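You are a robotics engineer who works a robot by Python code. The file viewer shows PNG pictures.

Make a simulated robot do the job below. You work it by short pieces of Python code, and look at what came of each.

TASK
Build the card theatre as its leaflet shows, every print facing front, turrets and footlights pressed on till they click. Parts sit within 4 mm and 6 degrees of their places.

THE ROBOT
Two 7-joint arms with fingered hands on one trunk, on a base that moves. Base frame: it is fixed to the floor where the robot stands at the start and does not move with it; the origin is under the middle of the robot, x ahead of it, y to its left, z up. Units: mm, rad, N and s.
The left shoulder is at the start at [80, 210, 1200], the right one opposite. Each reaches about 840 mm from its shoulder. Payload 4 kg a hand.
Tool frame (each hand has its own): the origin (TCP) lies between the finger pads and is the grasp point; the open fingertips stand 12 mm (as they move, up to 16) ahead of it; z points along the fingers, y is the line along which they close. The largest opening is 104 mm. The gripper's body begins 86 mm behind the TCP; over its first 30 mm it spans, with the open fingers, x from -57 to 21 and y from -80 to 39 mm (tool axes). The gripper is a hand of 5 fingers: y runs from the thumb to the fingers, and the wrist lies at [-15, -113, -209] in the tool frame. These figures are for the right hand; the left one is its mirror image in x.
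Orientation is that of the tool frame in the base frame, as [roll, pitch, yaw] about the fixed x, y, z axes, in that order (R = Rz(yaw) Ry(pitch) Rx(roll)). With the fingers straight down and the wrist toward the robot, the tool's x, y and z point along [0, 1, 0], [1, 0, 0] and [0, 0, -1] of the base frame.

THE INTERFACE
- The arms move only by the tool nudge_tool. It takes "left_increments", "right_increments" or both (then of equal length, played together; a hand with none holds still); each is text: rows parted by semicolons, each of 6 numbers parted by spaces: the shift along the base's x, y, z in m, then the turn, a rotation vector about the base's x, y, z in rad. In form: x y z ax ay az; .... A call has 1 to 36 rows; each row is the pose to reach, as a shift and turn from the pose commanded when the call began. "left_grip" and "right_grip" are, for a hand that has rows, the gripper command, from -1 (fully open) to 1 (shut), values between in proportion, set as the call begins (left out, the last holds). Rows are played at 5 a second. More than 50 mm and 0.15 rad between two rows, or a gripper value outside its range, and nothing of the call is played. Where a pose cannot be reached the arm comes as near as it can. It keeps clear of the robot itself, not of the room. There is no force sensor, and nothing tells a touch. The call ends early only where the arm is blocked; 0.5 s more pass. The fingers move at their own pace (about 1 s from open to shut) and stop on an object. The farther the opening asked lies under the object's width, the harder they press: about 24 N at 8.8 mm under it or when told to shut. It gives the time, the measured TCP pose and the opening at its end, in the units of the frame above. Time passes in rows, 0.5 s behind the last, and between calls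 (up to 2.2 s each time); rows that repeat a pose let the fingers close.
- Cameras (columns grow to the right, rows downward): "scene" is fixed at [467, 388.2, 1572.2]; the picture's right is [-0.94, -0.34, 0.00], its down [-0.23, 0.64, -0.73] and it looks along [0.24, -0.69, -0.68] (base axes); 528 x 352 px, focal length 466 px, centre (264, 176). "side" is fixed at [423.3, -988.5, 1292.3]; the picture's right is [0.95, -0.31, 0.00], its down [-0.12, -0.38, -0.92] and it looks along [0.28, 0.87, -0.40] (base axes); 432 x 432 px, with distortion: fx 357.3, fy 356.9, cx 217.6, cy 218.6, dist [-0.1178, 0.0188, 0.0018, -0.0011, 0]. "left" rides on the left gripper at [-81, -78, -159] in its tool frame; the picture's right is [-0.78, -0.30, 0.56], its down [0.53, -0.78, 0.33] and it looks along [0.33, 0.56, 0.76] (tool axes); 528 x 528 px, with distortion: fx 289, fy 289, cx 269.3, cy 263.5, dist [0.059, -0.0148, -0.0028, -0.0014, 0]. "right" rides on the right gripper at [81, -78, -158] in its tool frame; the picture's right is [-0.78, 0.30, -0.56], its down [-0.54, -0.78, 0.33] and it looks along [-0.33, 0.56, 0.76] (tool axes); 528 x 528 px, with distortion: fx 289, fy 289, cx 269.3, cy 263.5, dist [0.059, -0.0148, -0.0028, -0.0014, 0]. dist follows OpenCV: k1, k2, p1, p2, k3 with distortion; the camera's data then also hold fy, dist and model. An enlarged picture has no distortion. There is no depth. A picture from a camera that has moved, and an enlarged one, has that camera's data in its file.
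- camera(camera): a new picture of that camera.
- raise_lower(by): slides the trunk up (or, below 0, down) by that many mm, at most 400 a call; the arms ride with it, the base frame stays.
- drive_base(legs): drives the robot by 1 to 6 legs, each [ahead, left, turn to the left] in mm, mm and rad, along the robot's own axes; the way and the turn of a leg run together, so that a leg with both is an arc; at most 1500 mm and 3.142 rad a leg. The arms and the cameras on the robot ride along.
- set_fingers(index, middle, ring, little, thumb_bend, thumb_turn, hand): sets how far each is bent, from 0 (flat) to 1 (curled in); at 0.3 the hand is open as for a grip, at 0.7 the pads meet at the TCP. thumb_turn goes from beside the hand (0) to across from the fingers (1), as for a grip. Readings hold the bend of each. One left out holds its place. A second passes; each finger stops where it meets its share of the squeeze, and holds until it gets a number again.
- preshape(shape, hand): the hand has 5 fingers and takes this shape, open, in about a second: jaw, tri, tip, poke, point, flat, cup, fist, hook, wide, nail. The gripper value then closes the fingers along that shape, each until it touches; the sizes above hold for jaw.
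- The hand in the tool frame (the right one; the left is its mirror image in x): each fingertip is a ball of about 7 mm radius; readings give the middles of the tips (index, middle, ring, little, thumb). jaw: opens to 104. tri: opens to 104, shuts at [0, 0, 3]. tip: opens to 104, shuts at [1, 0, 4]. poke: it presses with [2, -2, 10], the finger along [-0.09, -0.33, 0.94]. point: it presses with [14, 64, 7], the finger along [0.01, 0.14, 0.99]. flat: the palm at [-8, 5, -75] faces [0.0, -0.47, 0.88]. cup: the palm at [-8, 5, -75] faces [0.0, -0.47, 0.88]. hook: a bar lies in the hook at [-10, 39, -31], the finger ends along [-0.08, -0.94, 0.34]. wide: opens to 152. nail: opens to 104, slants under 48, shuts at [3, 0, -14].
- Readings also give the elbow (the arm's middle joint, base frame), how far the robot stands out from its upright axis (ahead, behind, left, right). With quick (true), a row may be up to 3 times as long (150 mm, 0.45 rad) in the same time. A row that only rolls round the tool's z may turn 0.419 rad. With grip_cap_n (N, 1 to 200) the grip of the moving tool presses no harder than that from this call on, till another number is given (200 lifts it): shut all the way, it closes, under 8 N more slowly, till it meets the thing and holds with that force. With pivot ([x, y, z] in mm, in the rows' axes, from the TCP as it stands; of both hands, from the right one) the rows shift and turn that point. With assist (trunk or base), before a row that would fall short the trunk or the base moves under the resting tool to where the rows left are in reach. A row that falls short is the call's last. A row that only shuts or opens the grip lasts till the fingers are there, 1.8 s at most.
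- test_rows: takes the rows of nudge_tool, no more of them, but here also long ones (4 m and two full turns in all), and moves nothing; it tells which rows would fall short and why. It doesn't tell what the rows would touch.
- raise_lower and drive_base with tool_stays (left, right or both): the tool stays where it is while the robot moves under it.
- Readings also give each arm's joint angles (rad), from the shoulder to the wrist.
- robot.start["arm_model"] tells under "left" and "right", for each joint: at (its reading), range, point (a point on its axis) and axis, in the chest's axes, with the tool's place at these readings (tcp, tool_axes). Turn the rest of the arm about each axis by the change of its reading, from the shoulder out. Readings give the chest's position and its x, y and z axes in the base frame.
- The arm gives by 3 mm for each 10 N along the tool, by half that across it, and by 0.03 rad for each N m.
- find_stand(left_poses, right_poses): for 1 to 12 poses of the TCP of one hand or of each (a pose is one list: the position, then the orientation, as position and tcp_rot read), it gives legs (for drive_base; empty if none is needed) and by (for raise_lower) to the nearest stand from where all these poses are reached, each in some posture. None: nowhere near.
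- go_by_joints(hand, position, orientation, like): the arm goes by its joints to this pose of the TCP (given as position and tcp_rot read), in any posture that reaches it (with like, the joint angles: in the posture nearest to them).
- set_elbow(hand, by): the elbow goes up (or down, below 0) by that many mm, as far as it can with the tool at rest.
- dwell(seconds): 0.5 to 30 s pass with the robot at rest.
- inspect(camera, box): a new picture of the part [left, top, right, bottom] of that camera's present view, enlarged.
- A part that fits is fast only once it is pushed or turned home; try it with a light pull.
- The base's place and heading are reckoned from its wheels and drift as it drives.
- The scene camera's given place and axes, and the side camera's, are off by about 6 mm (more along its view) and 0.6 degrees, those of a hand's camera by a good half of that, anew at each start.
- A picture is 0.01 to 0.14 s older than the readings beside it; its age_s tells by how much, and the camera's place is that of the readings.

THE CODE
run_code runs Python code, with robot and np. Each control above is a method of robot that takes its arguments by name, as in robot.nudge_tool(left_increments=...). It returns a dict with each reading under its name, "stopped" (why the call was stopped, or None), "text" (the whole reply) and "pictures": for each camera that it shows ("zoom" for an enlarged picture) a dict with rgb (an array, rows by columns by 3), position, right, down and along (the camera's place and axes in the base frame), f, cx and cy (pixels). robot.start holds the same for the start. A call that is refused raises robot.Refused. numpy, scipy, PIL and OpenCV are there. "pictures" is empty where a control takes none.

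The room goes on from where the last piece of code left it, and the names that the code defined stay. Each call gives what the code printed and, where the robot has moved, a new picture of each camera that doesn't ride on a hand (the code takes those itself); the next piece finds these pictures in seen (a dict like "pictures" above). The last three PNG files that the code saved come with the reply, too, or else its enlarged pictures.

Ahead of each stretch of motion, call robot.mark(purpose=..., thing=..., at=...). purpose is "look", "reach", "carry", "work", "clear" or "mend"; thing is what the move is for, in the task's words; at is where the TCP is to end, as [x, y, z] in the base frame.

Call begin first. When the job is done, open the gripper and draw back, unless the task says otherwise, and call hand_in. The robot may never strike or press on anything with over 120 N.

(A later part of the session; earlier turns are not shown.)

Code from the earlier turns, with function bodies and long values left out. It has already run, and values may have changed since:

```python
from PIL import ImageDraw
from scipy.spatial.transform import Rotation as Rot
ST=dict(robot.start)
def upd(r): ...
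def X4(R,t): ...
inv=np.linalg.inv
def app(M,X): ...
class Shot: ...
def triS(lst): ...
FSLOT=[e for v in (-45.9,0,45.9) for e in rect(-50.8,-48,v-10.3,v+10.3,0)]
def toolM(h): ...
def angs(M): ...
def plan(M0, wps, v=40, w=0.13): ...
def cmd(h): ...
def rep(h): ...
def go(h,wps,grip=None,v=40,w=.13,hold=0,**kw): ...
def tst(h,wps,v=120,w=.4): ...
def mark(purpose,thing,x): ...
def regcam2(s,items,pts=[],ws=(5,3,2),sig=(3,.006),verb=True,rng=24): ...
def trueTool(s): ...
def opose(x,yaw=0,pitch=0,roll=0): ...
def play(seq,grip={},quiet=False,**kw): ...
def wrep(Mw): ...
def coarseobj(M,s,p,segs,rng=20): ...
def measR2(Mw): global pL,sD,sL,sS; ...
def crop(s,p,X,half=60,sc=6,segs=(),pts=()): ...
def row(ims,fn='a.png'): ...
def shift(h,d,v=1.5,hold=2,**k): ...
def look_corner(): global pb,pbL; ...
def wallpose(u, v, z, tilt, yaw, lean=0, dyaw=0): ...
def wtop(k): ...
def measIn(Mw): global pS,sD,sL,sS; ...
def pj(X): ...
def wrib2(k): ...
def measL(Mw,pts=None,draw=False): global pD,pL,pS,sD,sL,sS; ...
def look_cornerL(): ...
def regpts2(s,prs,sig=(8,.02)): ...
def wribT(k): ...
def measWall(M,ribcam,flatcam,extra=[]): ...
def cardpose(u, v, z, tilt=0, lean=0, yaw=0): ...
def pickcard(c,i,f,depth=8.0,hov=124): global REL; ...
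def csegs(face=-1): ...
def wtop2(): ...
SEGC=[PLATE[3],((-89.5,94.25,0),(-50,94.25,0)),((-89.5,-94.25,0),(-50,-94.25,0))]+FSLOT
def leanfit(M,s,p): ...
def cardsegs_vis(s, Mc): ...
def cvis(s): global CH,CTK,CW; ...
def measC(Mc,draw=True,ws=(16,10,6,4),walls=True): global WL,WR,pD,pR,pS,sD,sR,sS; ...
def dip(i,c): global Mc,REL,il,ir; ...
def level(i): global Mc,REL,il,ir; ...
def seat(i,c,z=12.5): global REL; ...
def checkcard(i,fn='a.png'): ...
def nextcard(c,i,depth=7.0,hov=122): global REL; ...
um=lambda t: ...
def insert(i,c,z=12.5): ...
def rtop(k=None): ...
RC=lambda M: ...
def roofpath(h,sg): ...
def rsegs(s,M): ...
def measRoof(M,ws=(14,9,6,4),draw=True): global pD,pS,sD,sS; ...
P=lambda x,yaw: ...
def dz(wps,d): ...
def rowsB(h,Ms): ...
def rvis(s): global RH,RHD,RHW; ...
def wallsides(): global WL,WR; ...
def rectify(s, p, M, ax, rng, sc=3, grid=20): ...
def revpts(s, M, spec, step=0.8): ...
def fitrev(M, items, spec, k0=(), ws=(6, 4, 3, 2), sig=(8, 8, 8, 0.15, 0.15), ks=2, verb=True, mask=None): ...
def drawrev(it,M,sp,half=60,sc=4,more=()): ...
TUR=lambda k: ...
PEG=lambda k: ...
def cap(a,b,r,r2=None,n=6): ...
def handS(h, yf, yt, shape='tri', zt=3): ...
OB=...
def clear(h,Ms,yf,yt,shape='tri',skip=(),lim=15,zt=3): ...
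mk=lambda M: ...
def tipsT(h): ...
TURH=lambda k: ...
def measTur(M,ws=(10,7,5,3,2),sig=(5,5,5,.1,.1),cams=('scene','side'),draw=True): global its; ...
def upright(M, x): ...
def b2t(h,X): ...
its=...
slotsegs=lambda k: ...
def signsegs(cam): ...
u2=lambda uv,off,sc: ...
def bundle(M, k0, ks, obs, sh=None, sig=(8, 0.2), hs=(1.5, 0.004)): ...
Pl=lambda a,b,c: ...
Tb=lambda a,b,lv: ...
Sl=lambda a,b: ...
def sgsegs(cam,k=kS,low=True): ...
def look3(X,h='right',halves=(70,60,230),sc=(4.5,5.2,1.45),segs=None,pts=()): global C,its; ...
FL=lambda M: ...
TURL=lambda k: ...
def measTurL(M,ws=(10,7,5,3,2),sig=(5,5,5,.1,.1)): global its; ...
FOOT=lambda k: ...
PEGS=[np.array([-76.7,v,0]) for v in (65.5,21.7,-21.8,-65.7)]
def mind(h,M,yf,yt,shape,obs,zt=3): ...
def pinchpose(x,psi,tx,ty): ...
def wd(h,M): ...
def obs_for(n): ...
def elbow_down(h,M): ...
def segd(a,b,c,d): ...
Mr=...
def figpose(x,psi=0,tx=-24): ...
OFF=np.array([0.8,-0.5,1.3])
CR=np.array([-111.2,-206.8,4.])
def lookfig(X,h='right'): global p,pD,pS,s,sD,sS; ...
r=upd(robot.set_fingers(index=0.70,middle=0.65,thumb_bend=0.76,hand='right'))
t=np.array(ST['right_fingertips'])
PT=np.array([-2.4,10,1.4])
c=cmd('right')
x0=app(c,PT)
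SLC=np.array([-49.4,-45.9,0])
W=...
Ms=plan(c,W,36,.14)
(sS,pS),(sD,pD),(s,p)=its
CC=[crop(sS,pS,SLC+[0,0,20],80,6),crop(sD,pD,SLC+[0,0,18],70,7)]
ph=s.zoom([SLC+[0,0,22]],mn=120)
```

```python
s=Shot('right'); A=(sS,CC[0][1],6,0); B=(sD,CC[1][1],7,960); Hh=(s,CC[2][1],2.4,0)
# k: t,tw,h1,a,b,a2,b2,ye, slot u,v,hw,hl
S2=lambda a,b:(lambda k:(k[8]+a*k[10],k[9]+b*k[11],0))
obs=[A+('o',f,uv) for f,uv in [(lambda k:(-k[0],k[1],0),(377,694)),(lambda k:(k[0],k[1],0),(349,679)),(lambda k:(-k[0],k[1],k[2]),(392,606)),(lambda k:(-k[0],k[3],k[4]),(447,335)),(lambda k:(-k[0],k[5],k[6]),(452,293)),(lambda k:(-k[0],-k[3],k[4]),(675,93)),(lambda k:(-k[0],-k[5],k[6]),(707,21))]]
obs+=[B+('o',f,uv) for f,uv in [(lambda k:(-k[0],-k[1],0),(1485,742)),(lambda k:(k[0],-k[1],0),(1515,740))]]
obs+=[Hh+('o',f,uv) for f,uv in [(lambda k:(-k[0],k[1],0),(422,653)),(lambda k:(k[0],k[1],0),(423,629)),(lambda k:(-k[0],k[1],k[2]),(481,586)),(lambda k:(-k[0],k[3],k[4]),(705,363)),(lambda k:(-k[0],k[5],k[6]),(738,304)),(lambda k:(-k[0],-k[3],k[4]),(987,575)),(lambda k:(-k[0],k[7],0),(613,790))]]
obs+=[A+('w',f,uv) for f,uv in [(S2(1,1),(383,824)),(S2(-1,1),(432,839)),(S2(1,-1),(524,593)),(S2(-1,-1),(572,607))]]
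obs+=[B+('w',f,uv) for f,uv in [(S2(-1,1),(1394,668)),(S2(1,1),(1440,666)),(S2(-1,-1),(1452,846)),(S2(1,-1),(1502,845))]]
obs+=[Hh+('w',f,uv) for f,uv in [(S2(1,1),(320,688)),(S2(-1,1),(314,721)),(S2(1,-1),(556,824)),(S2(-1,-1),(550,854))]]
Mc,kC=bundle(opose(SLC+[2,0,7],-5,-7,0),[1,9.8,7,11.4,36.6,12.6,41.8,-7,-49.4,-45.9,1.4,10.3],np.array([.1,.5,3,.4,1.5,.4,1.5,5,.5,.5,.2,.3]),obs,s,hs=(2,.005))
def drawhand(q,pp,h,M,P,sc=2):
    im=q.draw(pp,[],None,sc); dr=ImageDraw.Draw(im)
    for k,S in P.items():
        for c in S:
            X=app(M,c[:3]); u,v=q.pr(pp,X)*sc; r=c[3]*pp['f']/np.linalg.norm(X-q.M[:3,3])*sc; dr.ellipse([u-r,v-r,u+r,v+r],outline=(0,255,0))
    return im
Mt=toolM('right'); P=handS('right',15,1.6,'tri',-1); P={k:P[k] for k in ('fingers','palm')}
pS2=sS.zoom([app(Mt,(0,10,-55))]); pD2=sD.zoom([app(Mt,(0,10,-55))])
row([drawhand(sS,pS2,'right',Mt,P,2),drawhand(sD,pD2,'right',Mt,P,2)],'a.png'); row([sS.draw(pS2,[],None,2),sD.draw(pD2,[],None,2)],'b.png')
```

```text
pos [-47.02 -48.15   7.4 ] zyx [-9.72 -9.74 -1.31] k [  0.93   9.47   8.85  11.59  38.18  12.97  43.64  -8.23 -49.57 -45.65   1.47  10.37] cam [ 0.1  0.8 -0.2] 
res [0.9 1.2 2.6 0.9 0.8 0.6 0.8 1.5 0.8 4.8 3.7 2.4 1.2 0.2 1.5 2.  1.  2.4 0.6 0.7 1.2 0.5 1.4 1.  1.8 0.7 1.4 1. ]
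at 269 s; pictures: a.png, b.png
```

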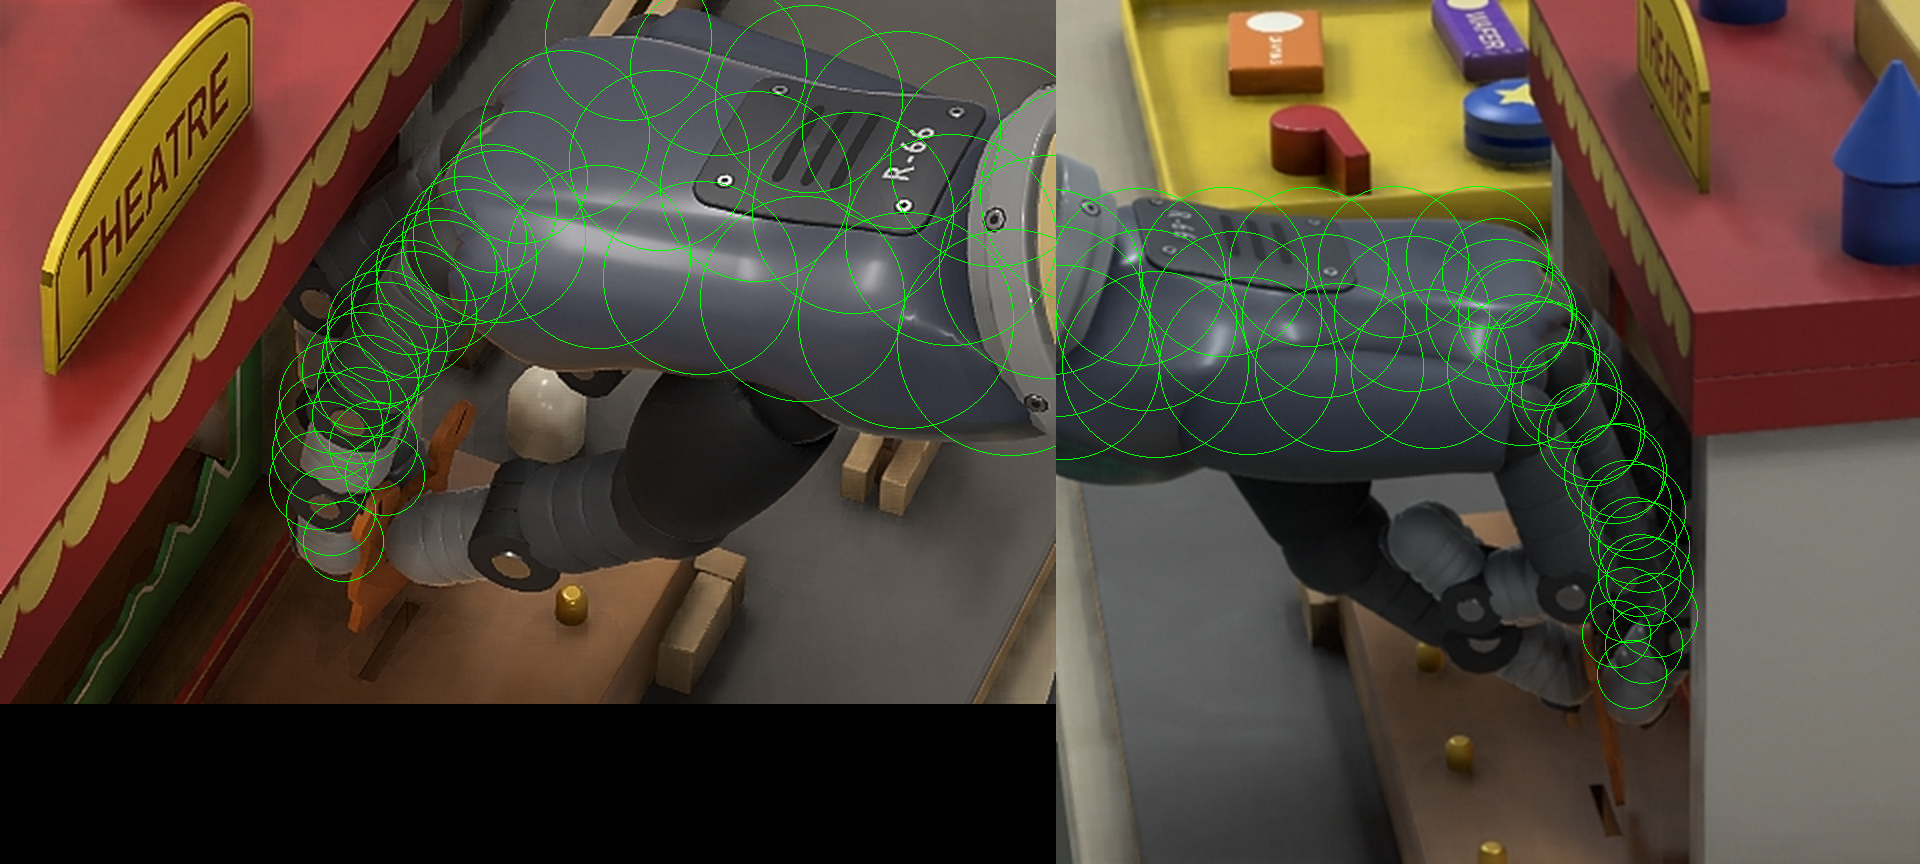

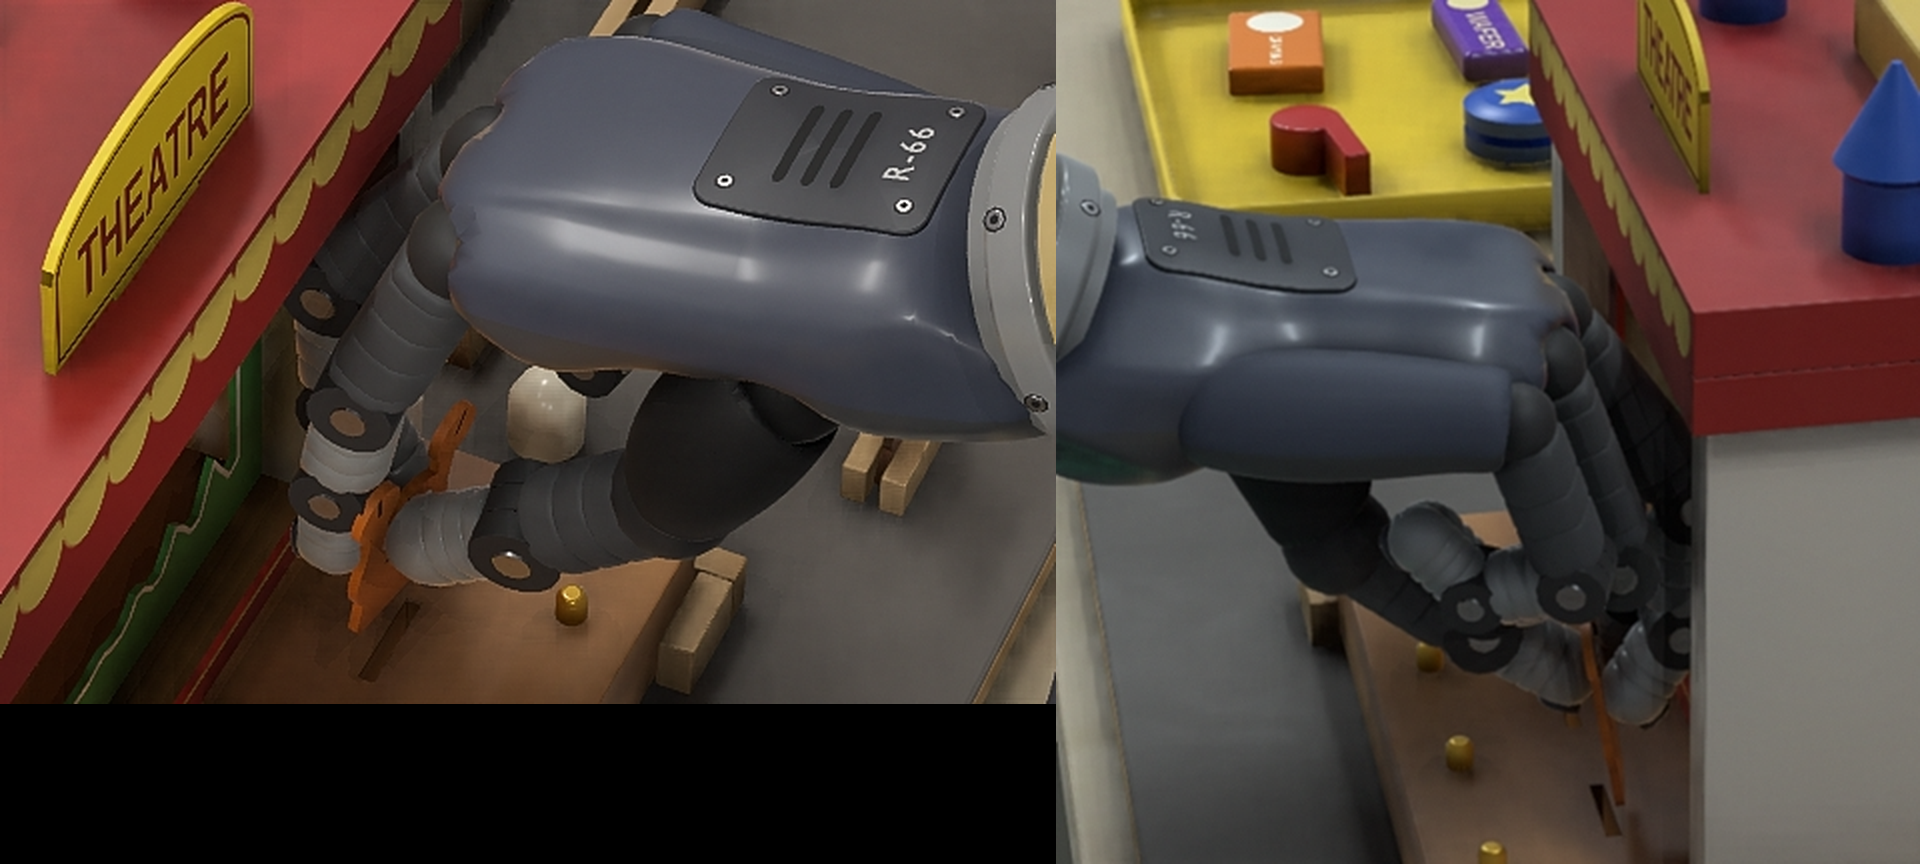

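```python
Mtrue=trueTool(s); print('true tool',Mtrue[:3,3].round(1),angs(Mtrue).round(1),'cmd',cmd('right')[:3,3].round(1))
def onx(q,pp,uv,x,M=Mtrue):
    o,d=q.ray(pp,uv,2); o=app(inv(M),o); d=M[:3,:3].T@d; return (o+d*(x-o[0])/d[0]).round(1)
sd=lambda uv:(uv[0]-1056,uv[1])
X,e=triS([(sS,pS2,(478,140)),(sD,pD2,sd((1562,300)))]); print('middle MCP',app(inv(Mtrue),X).round(1),e)
print('index MCP',onx(sS,pS2,(447,245),12),'index PIP',onx(sS,pS2,(347,422),17),'index DIP',onx(sS,pS2,(323,510),14.5),'middle PIP',onx(sS,pS2,(316,303),-2),onx(sD,pD2,sd((1697,513)),-19),'middle DIP',onx(sD,pD2,sd((1680,640)),-18.5))
print('ring MCP',onx(sD,pD2,sd((1560,358)),-29),'little MCP',onx(sD,pD2,sd((1528,412)),-47),'ring PIP',onx(sD,pD2,sd((1622,579)),-35),'little PIP',onx(sD,pD2,sd((1573,597)),-50))
print('crab in tool',(inv(Mtrue)@Mc).round(2))
```

```text
true tool [-62.  -43.5  33.6] [  0.1 -23.8  -0.1] cmd [-58.3 -44.   31.5]
middle MCP [-10.5  37.1 -78. ] [0.13, 0.13]
index MCP [ 12.   31.6 -77.3] index PIP [ 17.   28.  -31.5] index DIP [14.5 22.3 -5.2] middle PIP [ -2.   43.5 -30.2] [-19.   42.4 -27.3] middle DIP [-18.5  28.1  -2.7]
ring MCP [-29.   32.3 -76.1] little MCP [-47.   23.  -77.8] ring PIP [-35.   24.  -30.3] little PIP [-50.   14.8 -39.9]
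crab in tool [[-0.17  0.98  0.05 -4.62]
 [ 0.96  0.15  0.25  3.19]
 [ 0.24  0.09 -0.97 29.98]
 [ 0.    0.    0.    1.  ]]
at 269 s; pictures: none, as the robot has not moved
```

```python
from scipy.optimize import fsolve
FG={'index':((12,31.6,-77.3),(46,26.9,13.1)),'middle':((-10.5,37.1,-78),(49.4,30.3,14.9))}
def finger(n,tip):
    m,L=FG[n]; m=np.array(m); tip=np.array(tip,float)
    def ch(a): t=np.array([a[0],a[0]-abs(a[1]),a[0]-1.9*abs(a[1])]); return m[1:]+np.cumsum(np.array(L)[:,None]*np.stack([np.sin(t),np.cos(t)],1),0)
    from scipy.optimize import least_squares
    a=least_squares(lambda a:ch(a)[-1]-tip[1:],[.1,.5]).x; J=ch(a); xs=m[0]+(tip[0]-m[0])*np.cumsum(L)/sum(L); J=np.c_[xs,J]
    return cap(m,J[0],9,9,9)+cap(J[0],J[1],9,8.5,5)+cap(J[1],J[2],8.5,7,4)
def hand2(tips,h='right',mid=True):
    t=np.array(tips,float).copy()
    if h=='left': t[:,0]*=-1
    P=handS('right',t[0][1],t[-1][1],'tri',t[-1][2])
    P['fingers']=np.array(finger('index',t[0])+(finger('middle',t[1]) if mid else cap((-10.5,37,-78),(-10.5,27,-29),9,9,8)+cap((-10.5,27,-29),(-10.5,-2,-37),9,8.5,4)))
    P['curled']=np.array(cap((-29,32.3,-76),(-27,24,-30),8.5,8.5,8)+cap((-27,24,-30),(-26,-5,-40),8.5,8,4)+cap((-47,23,-78),(-42,15,-40),8,8,7)+cap((-42,15,-40),(-39,-6,-47),8,7.5,4))
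    P['palm']=np.array(sum([cap((x,y,-84),(x*.7-5,-50,-125),12,18) for x,y in ((11,26),(-10,29),(-29,26),(-46,16))],[]))
    if h=='left':
        for k in P: P[k][:,0]*=-1
    return P
def near(P,Ms,obs,lim=15):
    out={}
    for i,M in enumerate(Ms):
        for k,S in P.items():
            X=app(M,S[:,:3])
            for n,b in obs.items():
                d=(np.linalg.norm(np.maximum(0,np.maximum(np.array(b[0])-X,X-np.array(b[1]))),axis=1)-S[:,3]).min()
                if d<out.get((k,n),(lim,))[0]: out[(k,n)]=(round(float(d),1),i)
    return out
OB['roof']=((-41.5,-90.3,106),(86.5,92,131))
STG={'roof':OB['roof'],'wallL':OB['wallL'],'wallR':OB['wallR'],'plate':OB['plate'],'redlow':((-26.8,-80,0),(-24.4,80,7)),'redR':((-26.8,-80,0),(-24.4,-68,110)),'redL':((-26.8,68,0),(-24.4,80,110)),'redtop':((-26.8,-80,84),(-24.4,80,110)),'green':((-13,-80,0),(-10,80,110))}
tips=np.array(ST['right_fingertips']); P=hand2(tips); RT=inv(Mc)@Mtrue
print('now',near(P,[Mtrue],STG))
SLC=np.array([kC[8],kC[9],0])
for z,ln in ((4,11),(1.5,11),(1.5,10),(-3,10),(-6,8),(-9,6.5),(-9,5)): print(z,ln,near(P,[opose(SLC+[0,0,z],0,-ln,0)@RT],STG))
Po=hand2([(6,23,4),(-11,23,3.7),(0,0,0),(0,0,0),(1,-7,3)]); print('open',near(Po,[opose(SLC+[0,0,-9],0,-6.5,0)@RT],STG))
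```

```text
now {('fingers', 'roof'): (-0.3, 0), ('fingers', 'wallR'): (14.1, 0), ('fingers', 'redR'): (7.0, 0), ('fingers', 'redtop'): (0.9, 0), ('fingers', 'green'): (12.2, 0), ('curled', 'roof'): (10.1, 0), ('curled', 'wallR'): (7.5, 0)}
4 11 {('fingers', 'roof'): (4.4, 0), ('fingers', 'redR'): (11.4, 0), ('fingers', 'redtop'): (5.5, 0), ('curled', 'roof'): (11.6, 0), ('curled', 'wallR'): (7.7, 0)}
1.5 11 {('fingers', 'roof'): (5.6, 0), ('fingers', 'redR'): (11.4, 0), ('fingers', 'redtop'): (6.6, 0), ('curled', 'roof'): (12.1, 0), ('curled', 'wallR'): (7.7, 0)}
1.5 10 {('fingers', 'roof'): (4.2, 0), ('fingers', 'redR'): (10.8, 0), ('fingers', 'redtop'): (5.5, 0), ('fingers', 'green'): (14.3, 0), ('curled', 'roof'): (10.4, 0), ('curled', 'wallR'): (6.8, 0)}
-3 10 {('fingers', 'roof'): (6.4, 0), ('fingers', 'redR'): (10.8, 0), ('fingers', 'redtop'): (8.0, 0), ('fingers', 'green'): (14.3, 0), ('curled', 'roof'): (11.6, 0), ('curled', 'wallR'): (6.8, 0)}
-6 8 {('fingers', 'roof'): (4.8, 0), ('fingers', 'plate'): (14.1, 0), ('fingers', 'redR'): (9.7, 0), ('fingers', 'redtop'): (7.2, 0), ('fingers', 'green'): (11.8, 0), ('curled', 'roof'): (8.3, 0), ('curled', 'wallR'): (4.9, 0), ('curled', 'redR'): (13.5, 0), ('thumb', 'plate'): (14.7, 0), ('palm', 'roof'): (13.1, 0)}
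-9 6.5 {('fingers', 'roof'): (3.8, 0), ('fingers', 'plate'): (11.0, 0), ('fingers', 'redR'): (9.1, 0), ('fingers', 'redtop'): (6.6, 0), ('fingers', 'green'): (10.0, 0), ('curled', 'roof'): (6.5, 0), ('curled', 'wallR'): (3.5, 0), ('curled', 'redR'): (11.9, 0), ('thumb', 'plate'): (12.0, 0), ('palm', 'roof'): (10.1, 0), ('palm', 'wallR'): (14.1, 0)}
-9 5 {('fingers', 'roof'): (1.3, 0), ('fingers', 'wallR'): (14.8, 0), ('fingers', 'plate'): (11.0, 0), ('fingers', 'redlow'): (14.8, 0), ('fingers', 'redR'): (8.7, 0), ('fingers', 'redtop'): (4.8, 0), ('fingers', 'green'): (8.2, 0), ('curled', 'roof'): (3.9, 0), ('curled', 'wallR'): (2.2, 0), ('curled', 'redR'): (10.2, 0), ('curled', 'redtop'): (14.4, 0), ('thumb', 'plate'): (12.4, 0), ('palm', 'roof'): (7.1, 0), ('palm', 'wallR'): (11.1, 0)}
open {('fingers', 'roof'): (2.9, 0), ('fingers', 'redlow'): (12.8, 0), ('fingers', 'redR'): (8.4, 0), ('fingers', 'redtop'): (2.4, 0), ('fingers', 'green'): (4.4, 0), ('curled', 'roof'): (6.5, 0), ('curled', 'wallR'): (3.5, 0), ('curled', 'redR'): (11.9, 0), ('thumb', 'plate'): (5.2, 0), ('palm', 'roof'): (10.1, 0), ('palm', 'wallR'): (14.1, 0)}
at 269 s; pictures: none, as the robot has not moved
```

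```python
_=measRoof(Mr,ws=(6,4),draw=False)
REL=inv(Mc)@cmd('right'); Tc=opose(SLC+[0,0,1.8],0,-11,0)
go('right',[(opose(SLC+[0,0,4.5],0,-11,0)@REL,3),(Tc@REL,2)],w=.05,hold=1)
def looktab(X,h='right'):
    global sS,sD,s,CC
    sS=Shot('scene'); sD=Shot('side'); s=Shot(h)
    CC=[crop(q,q.zoom([X]),X,hh,k) for q,hh,k in ((sS,50,6.4),(sD,45,7.1),(s,160,2))]; row([c[0] for c in CC])
looktab(SLC+[0,0,5]); print(np.array(ST['right_fingertips'])[[0,1,4]]); _=measRoof(Mr,ws=(6,4),draw=False)
```

```text
fit ['scene 328/361', 'side 327/360'] [] pos [ 22.77   1.24 131.21] zyx [0.08 0.21 0.05]
right t 270.8 at [-62.8 -43.5  26.4] [  9.4 -25.2   1.2] read-cmd [-0.9  0.6  0.8] [ 0.    0.24 -0.03] gap 0.8 q [ 0.14 -0.62 -0.46  1.72 -1.36 -0.18  1.17]
[[  6.1  15.2   5.7]
 [-12.2  13.1   5.1]
 [  2.8   1.7  -0.9]]
fit ['scene 323/361', 'side 329/360'] [] pos [ 22.71   0.89 131.15] zyx [0.04 0.16 0.05]
at 271 s; pictures: scene, side, a.png
```

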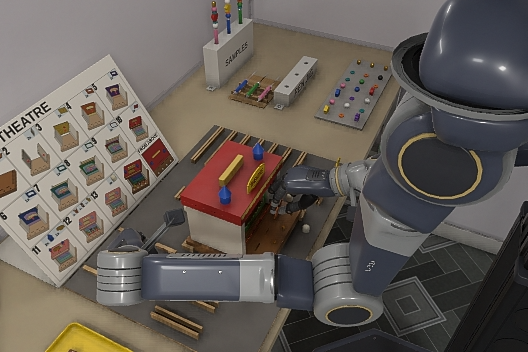

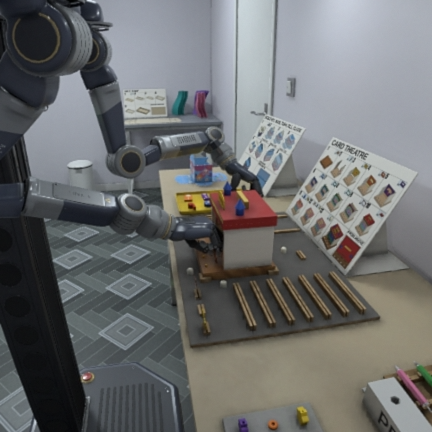

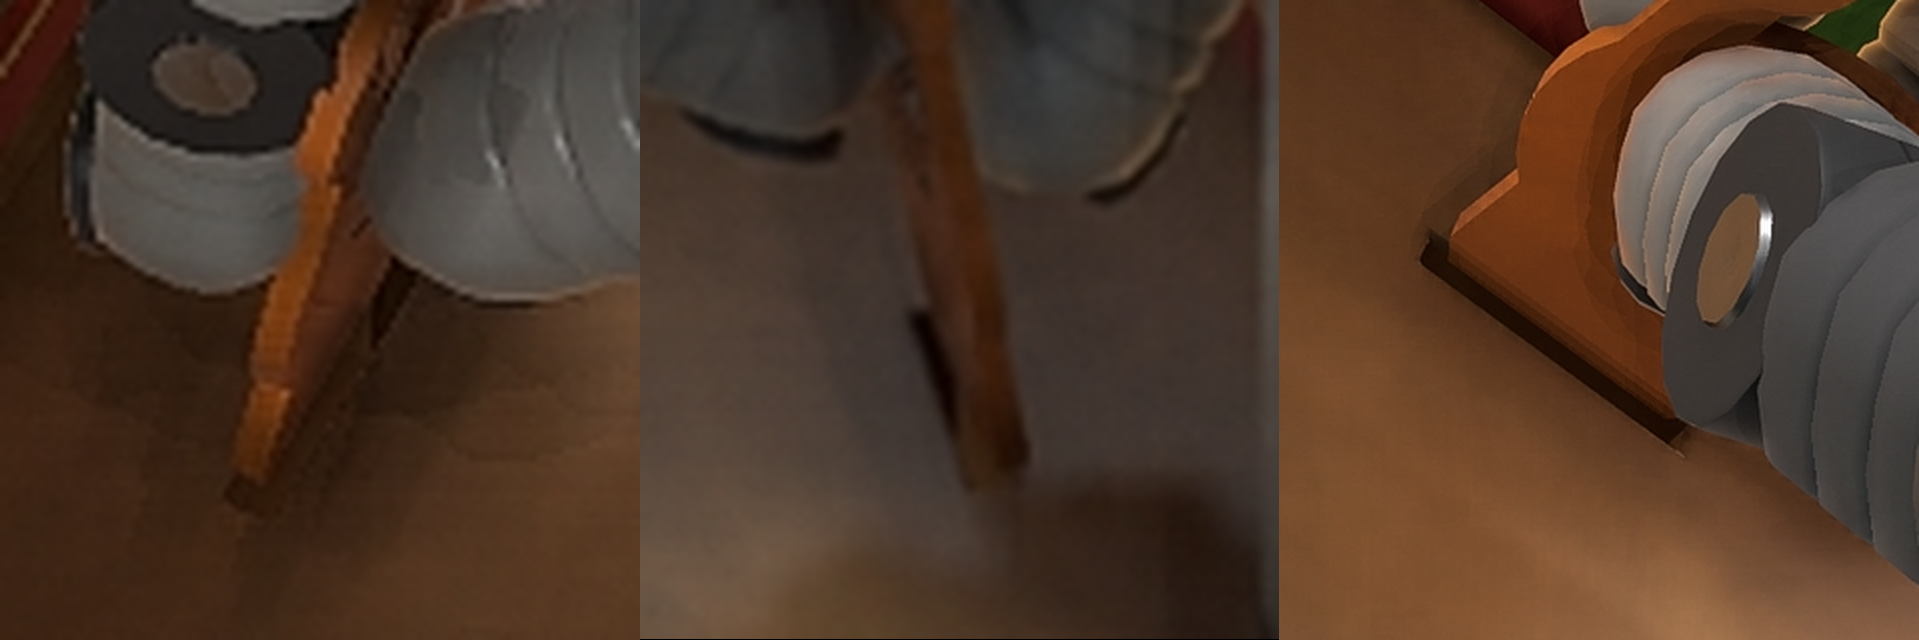

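```python
def tabfit(M,sc_pts,sd_pts,h_pts,slot,k=None,sig=(3,.03)):
    # dicts of corner name -> pixel in the looktab strip
    k0=np.array([1.0,TW,8.8,-7,slot[0],slot[1],1.45,10.35]); F={'FL':lambda k:(-k[0],k[1],0),'BL':lambda k:(k[0],k[1],0),'FR':lambda k:(-k[0],-k[1],0),'BR':lambda k:(k[0],-k[1],0),'rootL':lambda k:(-k[0],k[1],k[2]),'edge':lambda k:(-k[0],k[3],0)}
    S={n:(lambda k,a=a,b=b:(k[4]+a*k[6],k[5]+b*k[7],0)) for n,(a,b) in {'sFL':(-1,1),'sBL':(1,1),'sFR':(-1,-1),'sBR':(1,-1)}.items()}; obs=[]
    for V_,d in (((sS,CC[0][1],6.4,0),sc_pts),((sD,CC[1][1],7.1,640),sd_pts),((s,CC[2][1],2,1279),h_pts)):
        for n,uv in d.items(): obs.append(V_+(('o',F[n],uv) if n in F else ('w',S[n],uv)))
    M,k=bundle(M,k0,np.array([.05,.3,2,5,.2,.2,.1,.15]),obs,s,sig=sig,hs=(2,.005))
    c=np.array([k[4],k[5],0]); print('tab ends - slot',(app(M,(0,k[1],0))-c).round(2),(app(M,(0,-k[1],0))-c).round(2)); return M,k
TW=9.6
Mc,kk=tabfit(Tc,{'FL':(262,484),'BL':(232,470),'rootL':(287,388),'sBL':(222,495),'sFL':(258,514)},{'FR':(998,466),'BR':(1030,463),'sFL':(907,312),'sFR':(968,490),'sBR':(1018,487)},{'FL':(1449,258),'BL':(1452,233),'rootL':(1521,183),'edge':(1675,421),'sBL':(1430,232),'sFL':(1421,263),'sFR':(1679,453)},SLC)
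```

```text
pos [-48.87 -46.21   1.03] zyx [ 0.96 -9.18 -1.12] k [  1.     9.51   9.23  -8.54 -49.56 -45.81   1.45  10.24] cam [-0.   1.5  0.4] 
res [1.1 1.2 0.2 1.1 3.6 1.7 0.7 1.2 1.6 1.3 3.1 1.2 1.3 1.4 0.7 1.6 0.4]
tab ends - slot [0.56 9.11 0.85] [ 0.82 -9.9   1.22]
at 271 s; pictures: none, as the robot has not moved
```

```python
c=cmd('right'); a=c.copy(); a[:3,3]+=[-0.8,0.4,0]; b=a.copy(); b[:3,3]+=[0,0,-1.8]
play({'right':[a,a,b,b]}); looktab(SLC+[0,0,5])
```

```text
right t 271.7 at [-63.4 -43.6  24.2] [  9.3 -25.1   1.1] read-cmd [-0.7  0.   0.3] [-0.07  0.34 -0.2 ] gap 0.8 q [ 0.16 -0.63 -0.47  1.72 -1.4  -0.18  1.2 ]
at 272 s; pictures: scene, side, a.png
```

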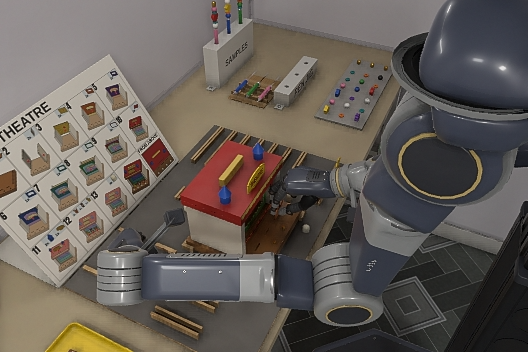

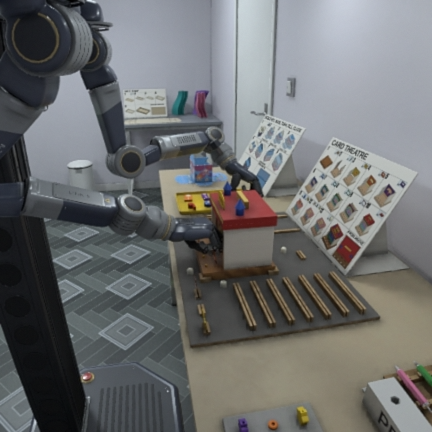

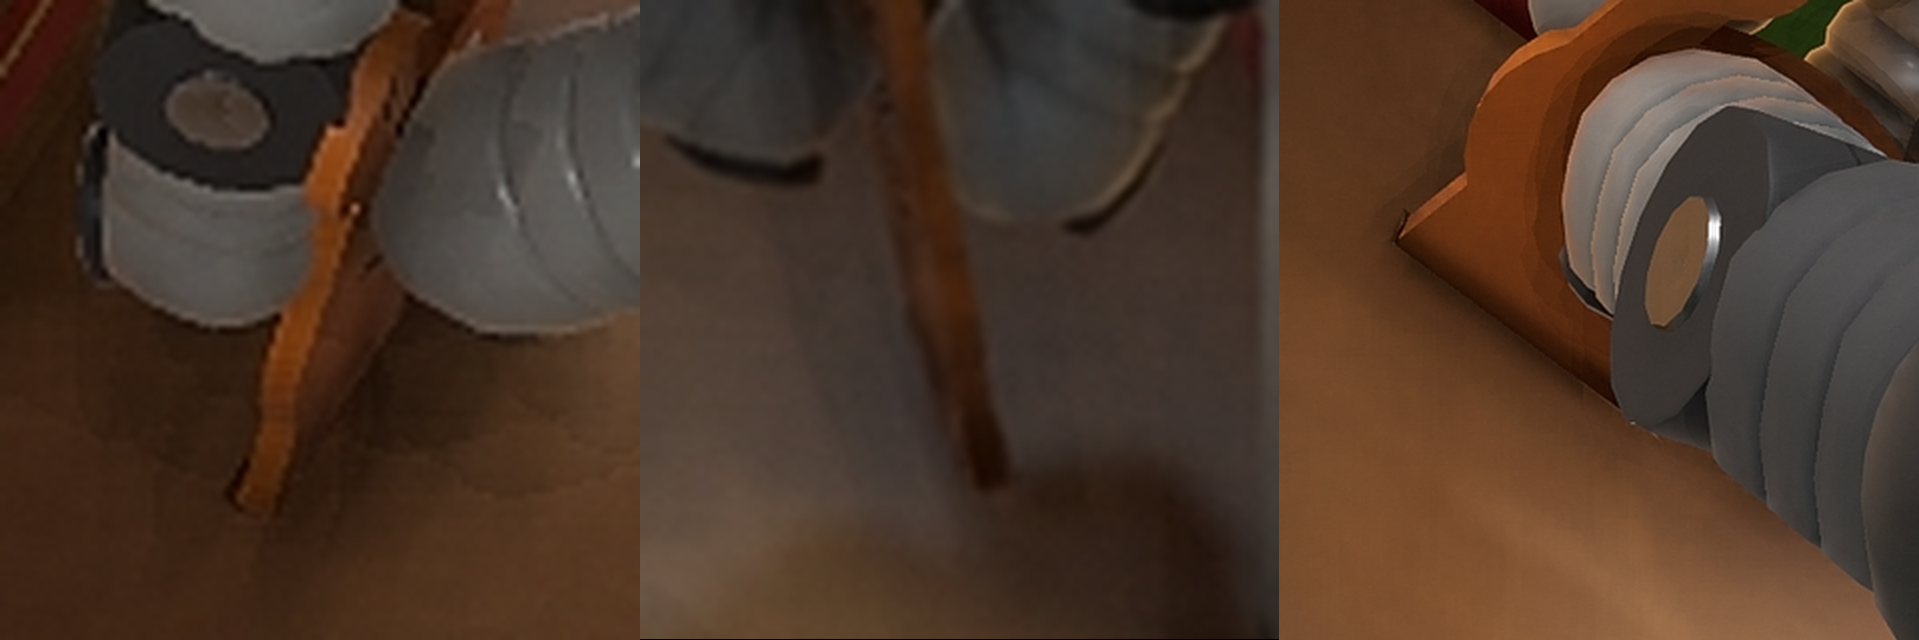

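```python
Mc=opose([-49.85,-45.8,-0.9],0.5,-10.3,-0.8); REL=inv(Mc)@cmd('right')
go('right',[opose([-49.3,-45.8,-4.5],0.3,-9,-0.4)@REL,opose([-49.1,-45.8,-8.5],0,-6.5,0)@REL],v=2.2,w=.03,hold=1)
looktab(SLC+[0,0,5]); print(np.array(ST['right_fingertips'])[[0,1,4]]); _=measRoof(Mr,ws=(6,4),draw=False)
```

```text
right t 273.0 at [-61.8 -42.7  18.6] [  8.7 -21.9   2.7] read-cmd [-1.5  1.2  1.5] [ 0.08 -0.05  0.23] gap 0.9 q [-0.   -0.56 -0.42  1.72 -1.06 -0.29  0.99]
[[  7.5  16.    5.8]
 [-12.2  13.1   5.1]
 [  1.6   3.2  -1.8]]
fit ['scene 312/360', 'side 330/360'] [] pos [ 22.69   0.89 131.14] zyx [0.04 0.15 0.04]
at 273 s; pictures: scene, side, a.png
```

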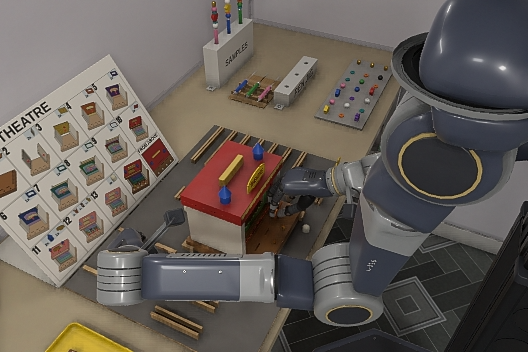

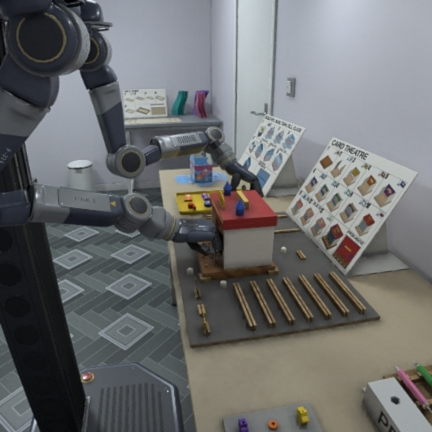

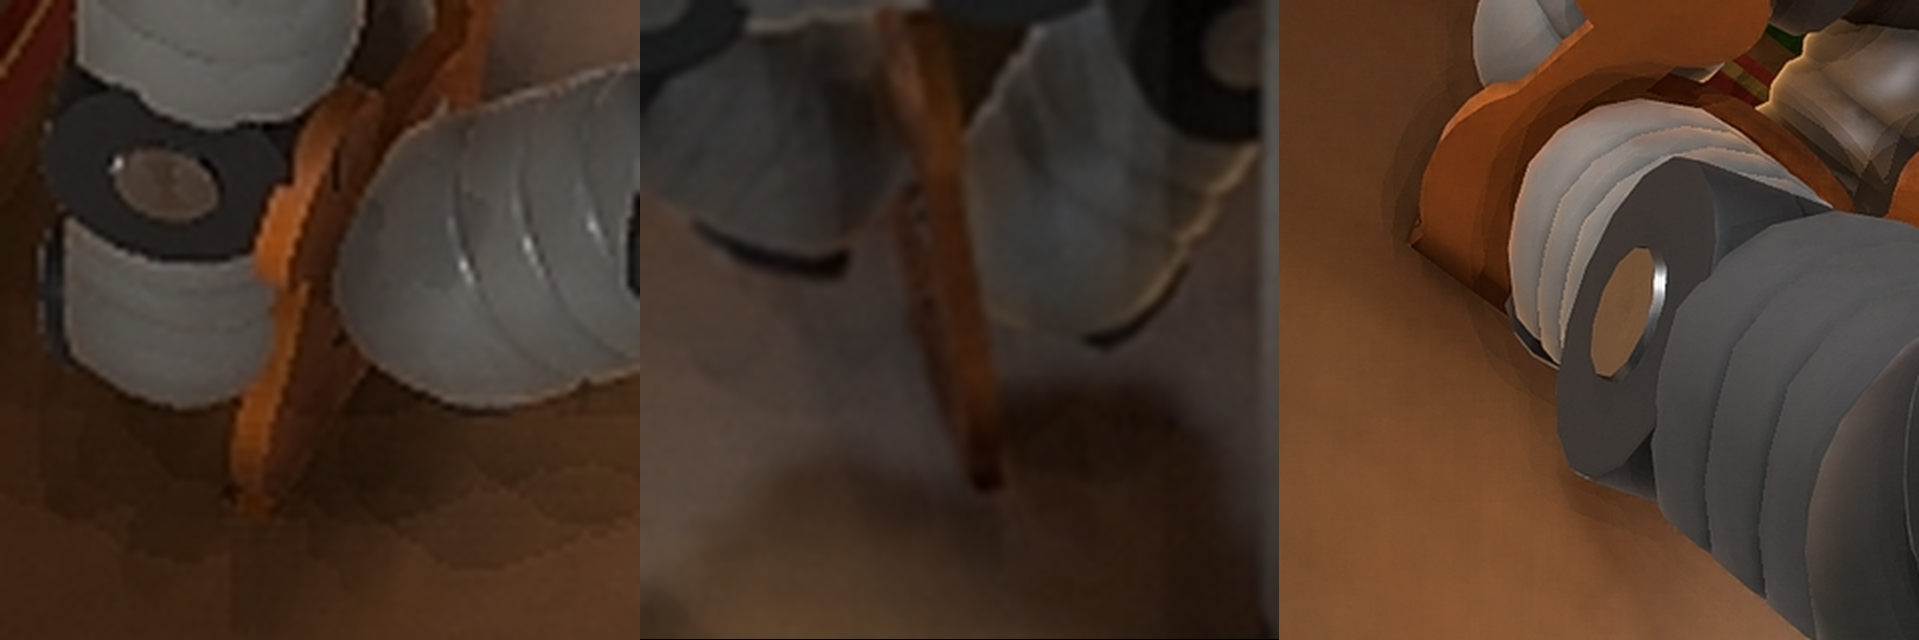

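```python
s=Shot('right'); p=s.zoom([(-76,70,0),(-49,56,0),(-89,-90,0),(-49,-10,0)],m=10)
def regstage(s,extra=()):
    p=s.zoom([(-89,70,0),(-49,56,0),(-89,-70,0),(-49,-56,0)],m=10)
    segs=[sg for sg in list(np.array(FSLOT)[[1,3,5,7,9,11,4,6,8,10,0,2]])]+[np.array([(-89.5,-70,0),(-89.5,70,0.)])]
    regcam2(s,[(p,segs)],ws=(8,5,3,2),rng=0,sig=(3,.006)); return p
p=regstage(s); Mtrue=trueTool(s); print(Mtrue[:3,3].round(1),angs(Mtrue).round(1),cmd('right')[:3,3].round(1)); s.draw(p,list(FSLOT),'a.png',2)
CRAB={'cbody':((-52.5,-59.5,0),(-49,-32,24)),'clawL':((-53.5,-40,22),(-49.5,-27,36)),'clawR':((-53.5,-64.5,22),(-49.5,-51.5,36))}
def piv(M,d,dtx,dpsi=0,pt=(-2,16,4)):
    X=app(M,pt); R=Rot.from_euler('yz',[dtx,dpsi],degrees=True).as_matrix(); return X4(R@M[:3,:3],X+np.array(d,float)-R@M[:3,:3]@np.array(pt,float))
Po=hand2([(6,24.5,4),(-11,24.5,3.7),(0,0,0),(0,0,0),(1,-4.5,1.5)]); ob=dict(STG,**CRAB); ob.update({f'peg{j}':(q+[-3,-3,0],q+[3,3,6]) for j,q in enumerate(PEGS)})
print('open',near(Po,[Mtrue],ob,10))
for W in ([piv(Mtrue,(0,0,8),-6,-3),piv(Mtrue,(-1,0,18),-12,-6),piv(Mtrue,(-5,0,27),-15,-8),piv(Mtrue,(-25,0,33),-15,-8),piv(Mtrue,(-45,-10,36),-13,-8)],
          [piv(Mtrue,(-1,0,8),-5,-3),piv(Mtrue,(-2.5,0,18),-10,-6),piv(Mtrue,(-7,0,27),-12,-8),piv(Mtrue,(-25,0,33),-12,-8),piv(Mtrue,(-45,-10,36),-10,-8)]):
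    Ms=plan(Mtrue,W,4,.03); print(len(Ms),near(Po,Ms,ob,8))
```

```text
right reg n 88 inl 81 med 0.23 shift [-3.45 -1.    0.65] [-0.01  0.12  0.09] []
[-65.4 -44.2  19.9] [  8.7 -22.    2.6] [-60.3 -43.9  17.1]
open {('fingers', 'roof'): (4.5, 0), ('fingers', 'redR'): (8.1, 0), ('fingers', 'redtop'): (2.6, 0), ('fingers', 'green'): (6.1, 0), ('fingers', 'cbody'): (-0.3, 0), ('fingers', 'clawL'): (0.0, 0), ('fingers', 'clawR'): (2.8, 0), ('curled', 'roof'): (9.1, 0), ('curled', 'wallR'): (5.3, 0), ('thumb', 'plate'): (9.3, 0), ('thumb', 'cbody'): (9.0, 0), ('thumb', 'clawL'): (9.5, 0)}
22 {('fingers', 'roof'): (1.4, 10), ('fingers', 'redtop'): (0.4, 4), ('fingers', 'green'): (6.8, 0), ('fingers', 'cbody'): (0.1, 0), ('fingers', 'clawL'): (-0.0, 4), ('fingers', 'clawR'): (1.6, 5), ('curled', 'wallR'): (5.9, 0), ('thumb', 'clawL'): (7.7, 5)}
21 {('fingers', 'roof'): (1.2, 9), ('fingers', 'redtop'): (0.5, 4), ('fingers', 'green'): (6.9, 0), ('fingers', 'cbody'): (0.0, 0), ('fingers', 'clawL'): (-1.1, 4), ('fingers', 'clawR'): (0.5, 4), ('curled', 'wallR'): (6.0, 0)}
at 273 s; pictures: a.png
```

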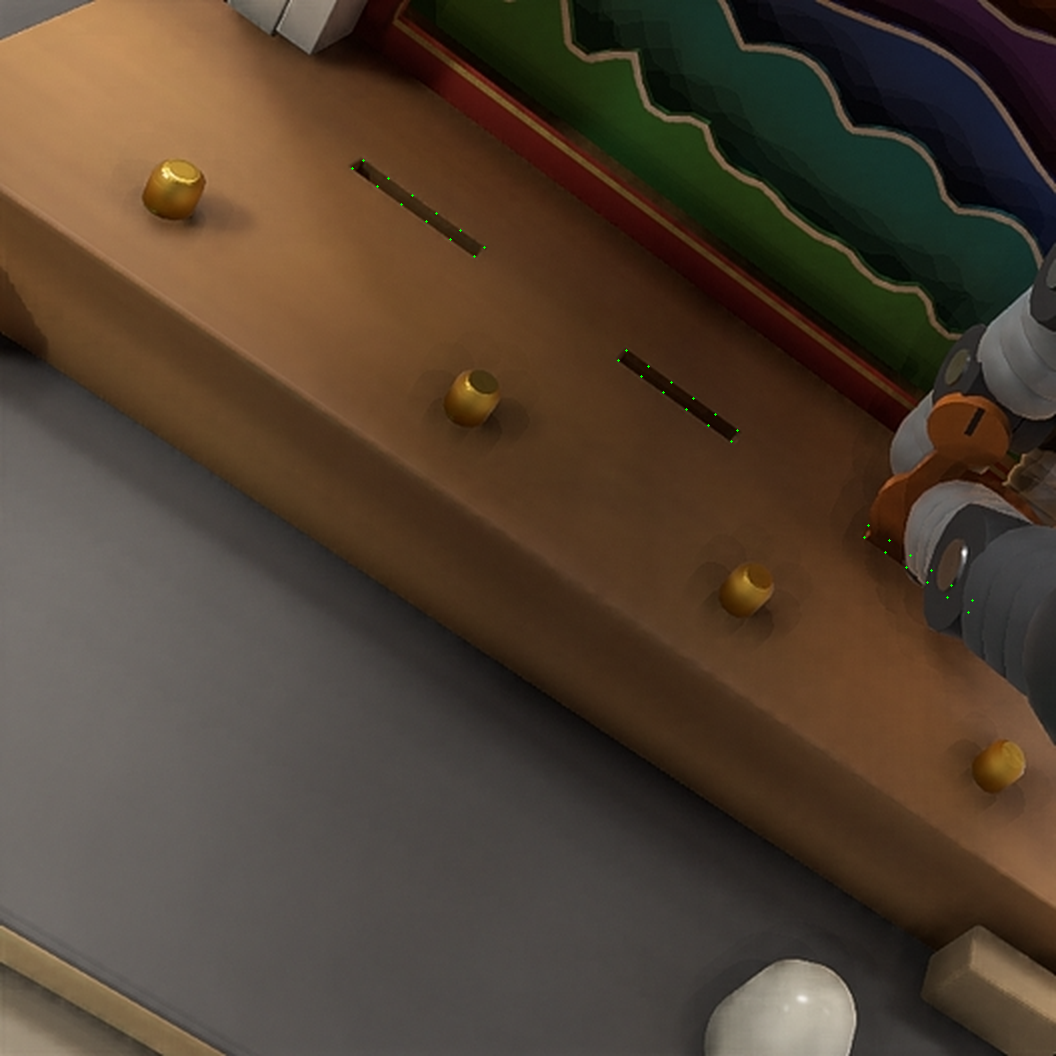

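```python
M0=opose([-49.2,-45.8,-7.8],0,-6.5,0)@RT; print(M0[:3,3].round(1),angs(M0).round(1))
CRAB={'cbody':((-52.5,-59.5,0),(-47.5,-32,24)),'clawL':((-53.5,-40,22),(-47,-27,36)),'clawR':((-53.5,-64.5,22),(-47,-51.5,36))}; ob.update(CRAB)
for yf in (24.5,27):
    Po=hand2([(6,yf,4),(-11,yf,3.7),(0,0,0),(0,0,0),(1,-4.5,1.5)]); print(yf,'open',near(Po,[M0],ob,8))
    for nm,W in (('up',[piv(M0,(0,0,8),-6,-3),piv(M0,(-1,0,18),-12,-6),piv(M0,(-5,0,27),-15,-8),piv(M0,(-25,0,33),-15,-8),piv(M0,(-45,-10,36),-13,-8)]),
                 ('side',[piv(M0,(0,14,2),-2,-3),piv(M0,(-1,30,6),-5,-6),piv(M0,(-6,40,10),-6,-8),piv(M0,(-30,42,22),-6,-8),piv(M0,(-50,20,36),-5,-8)])):
        Ms=plan(M0,W,4,.03); print('  ',nm,len(Ms),near(Po,Ms,ob,8))
```

```text
[-63.3 -44.4  19.2] [  9.2 -20.8   1.9]
24.5 open {('fingers', 'roof'): (1.8, 0), ('fingers', 'redtop'): (0.9, 0), ('fingers', 'green'): (3.1, 0), ('fingers', 'cbody'): (0.2, 0), ('fingers', 'clawL'): (-0.3, 0), ('fingers', 'clawR'): (2.5, 0), ('curled', 'roof'): (5.7, 0), ('curled', 'wallR'): (3.1, 0), ('thumb', 'cbody'): (6.9, 0), ('thumb', 'clawL'): (7.9, 0)}
   up 22 {('fingers', 'roof'): (0.4, 9), ('fingers', 'redtop'): (-1.9, 5), ('fingers', 'green'): (3.7, 0), ('fingers', 'cbody'): (0.4, 0), ('fingers', 'clawL'): (-0.4, 5), ('fingers', 'clawR'): (1.1, 5), ('curled', 'roof'): (6.6, 0), ('curled', 'wallR'): (3.6, 0), ('thumb', 'cbody'): (6.4, 4), ('thumb', 'clawL'): (5.8, 7), ('thumb', 'clawR'): (7.4, 3)}
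   side 28 {('fingers', 'roof'): (2.0, 0), ('fingers', 'redtop'): (1.0, 2), ('fingers', 'green'): (3.4, 0), ('fingers', 'cbody'): (0.3, 0), ('fingers', 'clawL'): (-0.3, 0), ('fingers', 'clawR'): (2.7, 0), ('curled', 'roof'): (6.1, 0), ('curled', 'wallR'): (4.5, 0), ('thumb', 'cbody'): (6.8, 3), ('thumb', 'clawL'): (6.5, 4), ('thumb', 'peg2'): (6.5, 4)}
27 open {('fingers', 'roof'): (1.6, 0), ('fingers', 'redtop'): (-0.1, 0), ('fingers', 'green'): (1.7, 0), ('fingers', 'cbody'): (2.6, 0), ('fingers', 'clawL'): (2.0, 0), ('fingers', 'clawR'): (4.8, 0), ('curled', 'roof'): (5.7, 0), ('curled', 'wallR'): (3.1, 0), ('thumb', 'cbody'): (6.9, 0), ('thumb', 'clawL'): (7.9, 0)}
   up 22 {('fingers', 'roof'): (-1.2, 9), ('fingers', 'redtop'): (-3.6, 5), ('fingers', 'green'): (2.4, 0), ('fingers', 'cbody'): (2.8, 0), ('fingers', 'clawL'): (1.9, 4), ('fingers', 'clawR'): (3.5, 5), ('curled', 'roof'): (6.6, 0), ('curled', 'wallR'): (3.6, 0), ('thumb', 'cbody'): (6.4, 4), ('thumb', 'clawL'): (5.8, 7), ('thumb', 'clawR'): (7.4, 3)}
   side 28 {('fingers', 'roof'): (1.8, 0), ('fingers', 'redtop'): (-0.3, 2), ('fingers', 'green'): (2.0, 0), ('fingers', 'cbody'): (2.7, 0), ('fingers', 'clawL'): (2.1, 0), ('fingers', 'clawR'): (5.0, 0), ('curled', 'roof'): (6.1, 0), ('curled', 'wallR'): (4.5, 0), ('thumb', 'cbody'): (6.8, 3), ('thumb', 'clawL'): (6.5, 4), ('thumb', 'peg2'): (6.5, 4)}
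at 273 s; pictures: none, as the robot has not moved
```

```python
p=s.zoom([(-26,85,0),(-26,85,110),(-26,-60,110),(-26,-60,0)],m=10); q=dict(p); q['rgb']=(255*(p['rgb']/255.)**.55).astype(np.uint8)
row([rectify(s,q,opose([uu,0,0]),(1,2),(90,-70,115,-5),6,10) for uu in (-26.7,-12)])
print(np.unique(np.round(np.array(SEGC)[:,:,0],1)) if np.ndim(SEGC)==3 else type(SEGC))
```

```text
[-89.5 -50.8 -50.  -48. ]
at 273 s; pictures: a.png
```

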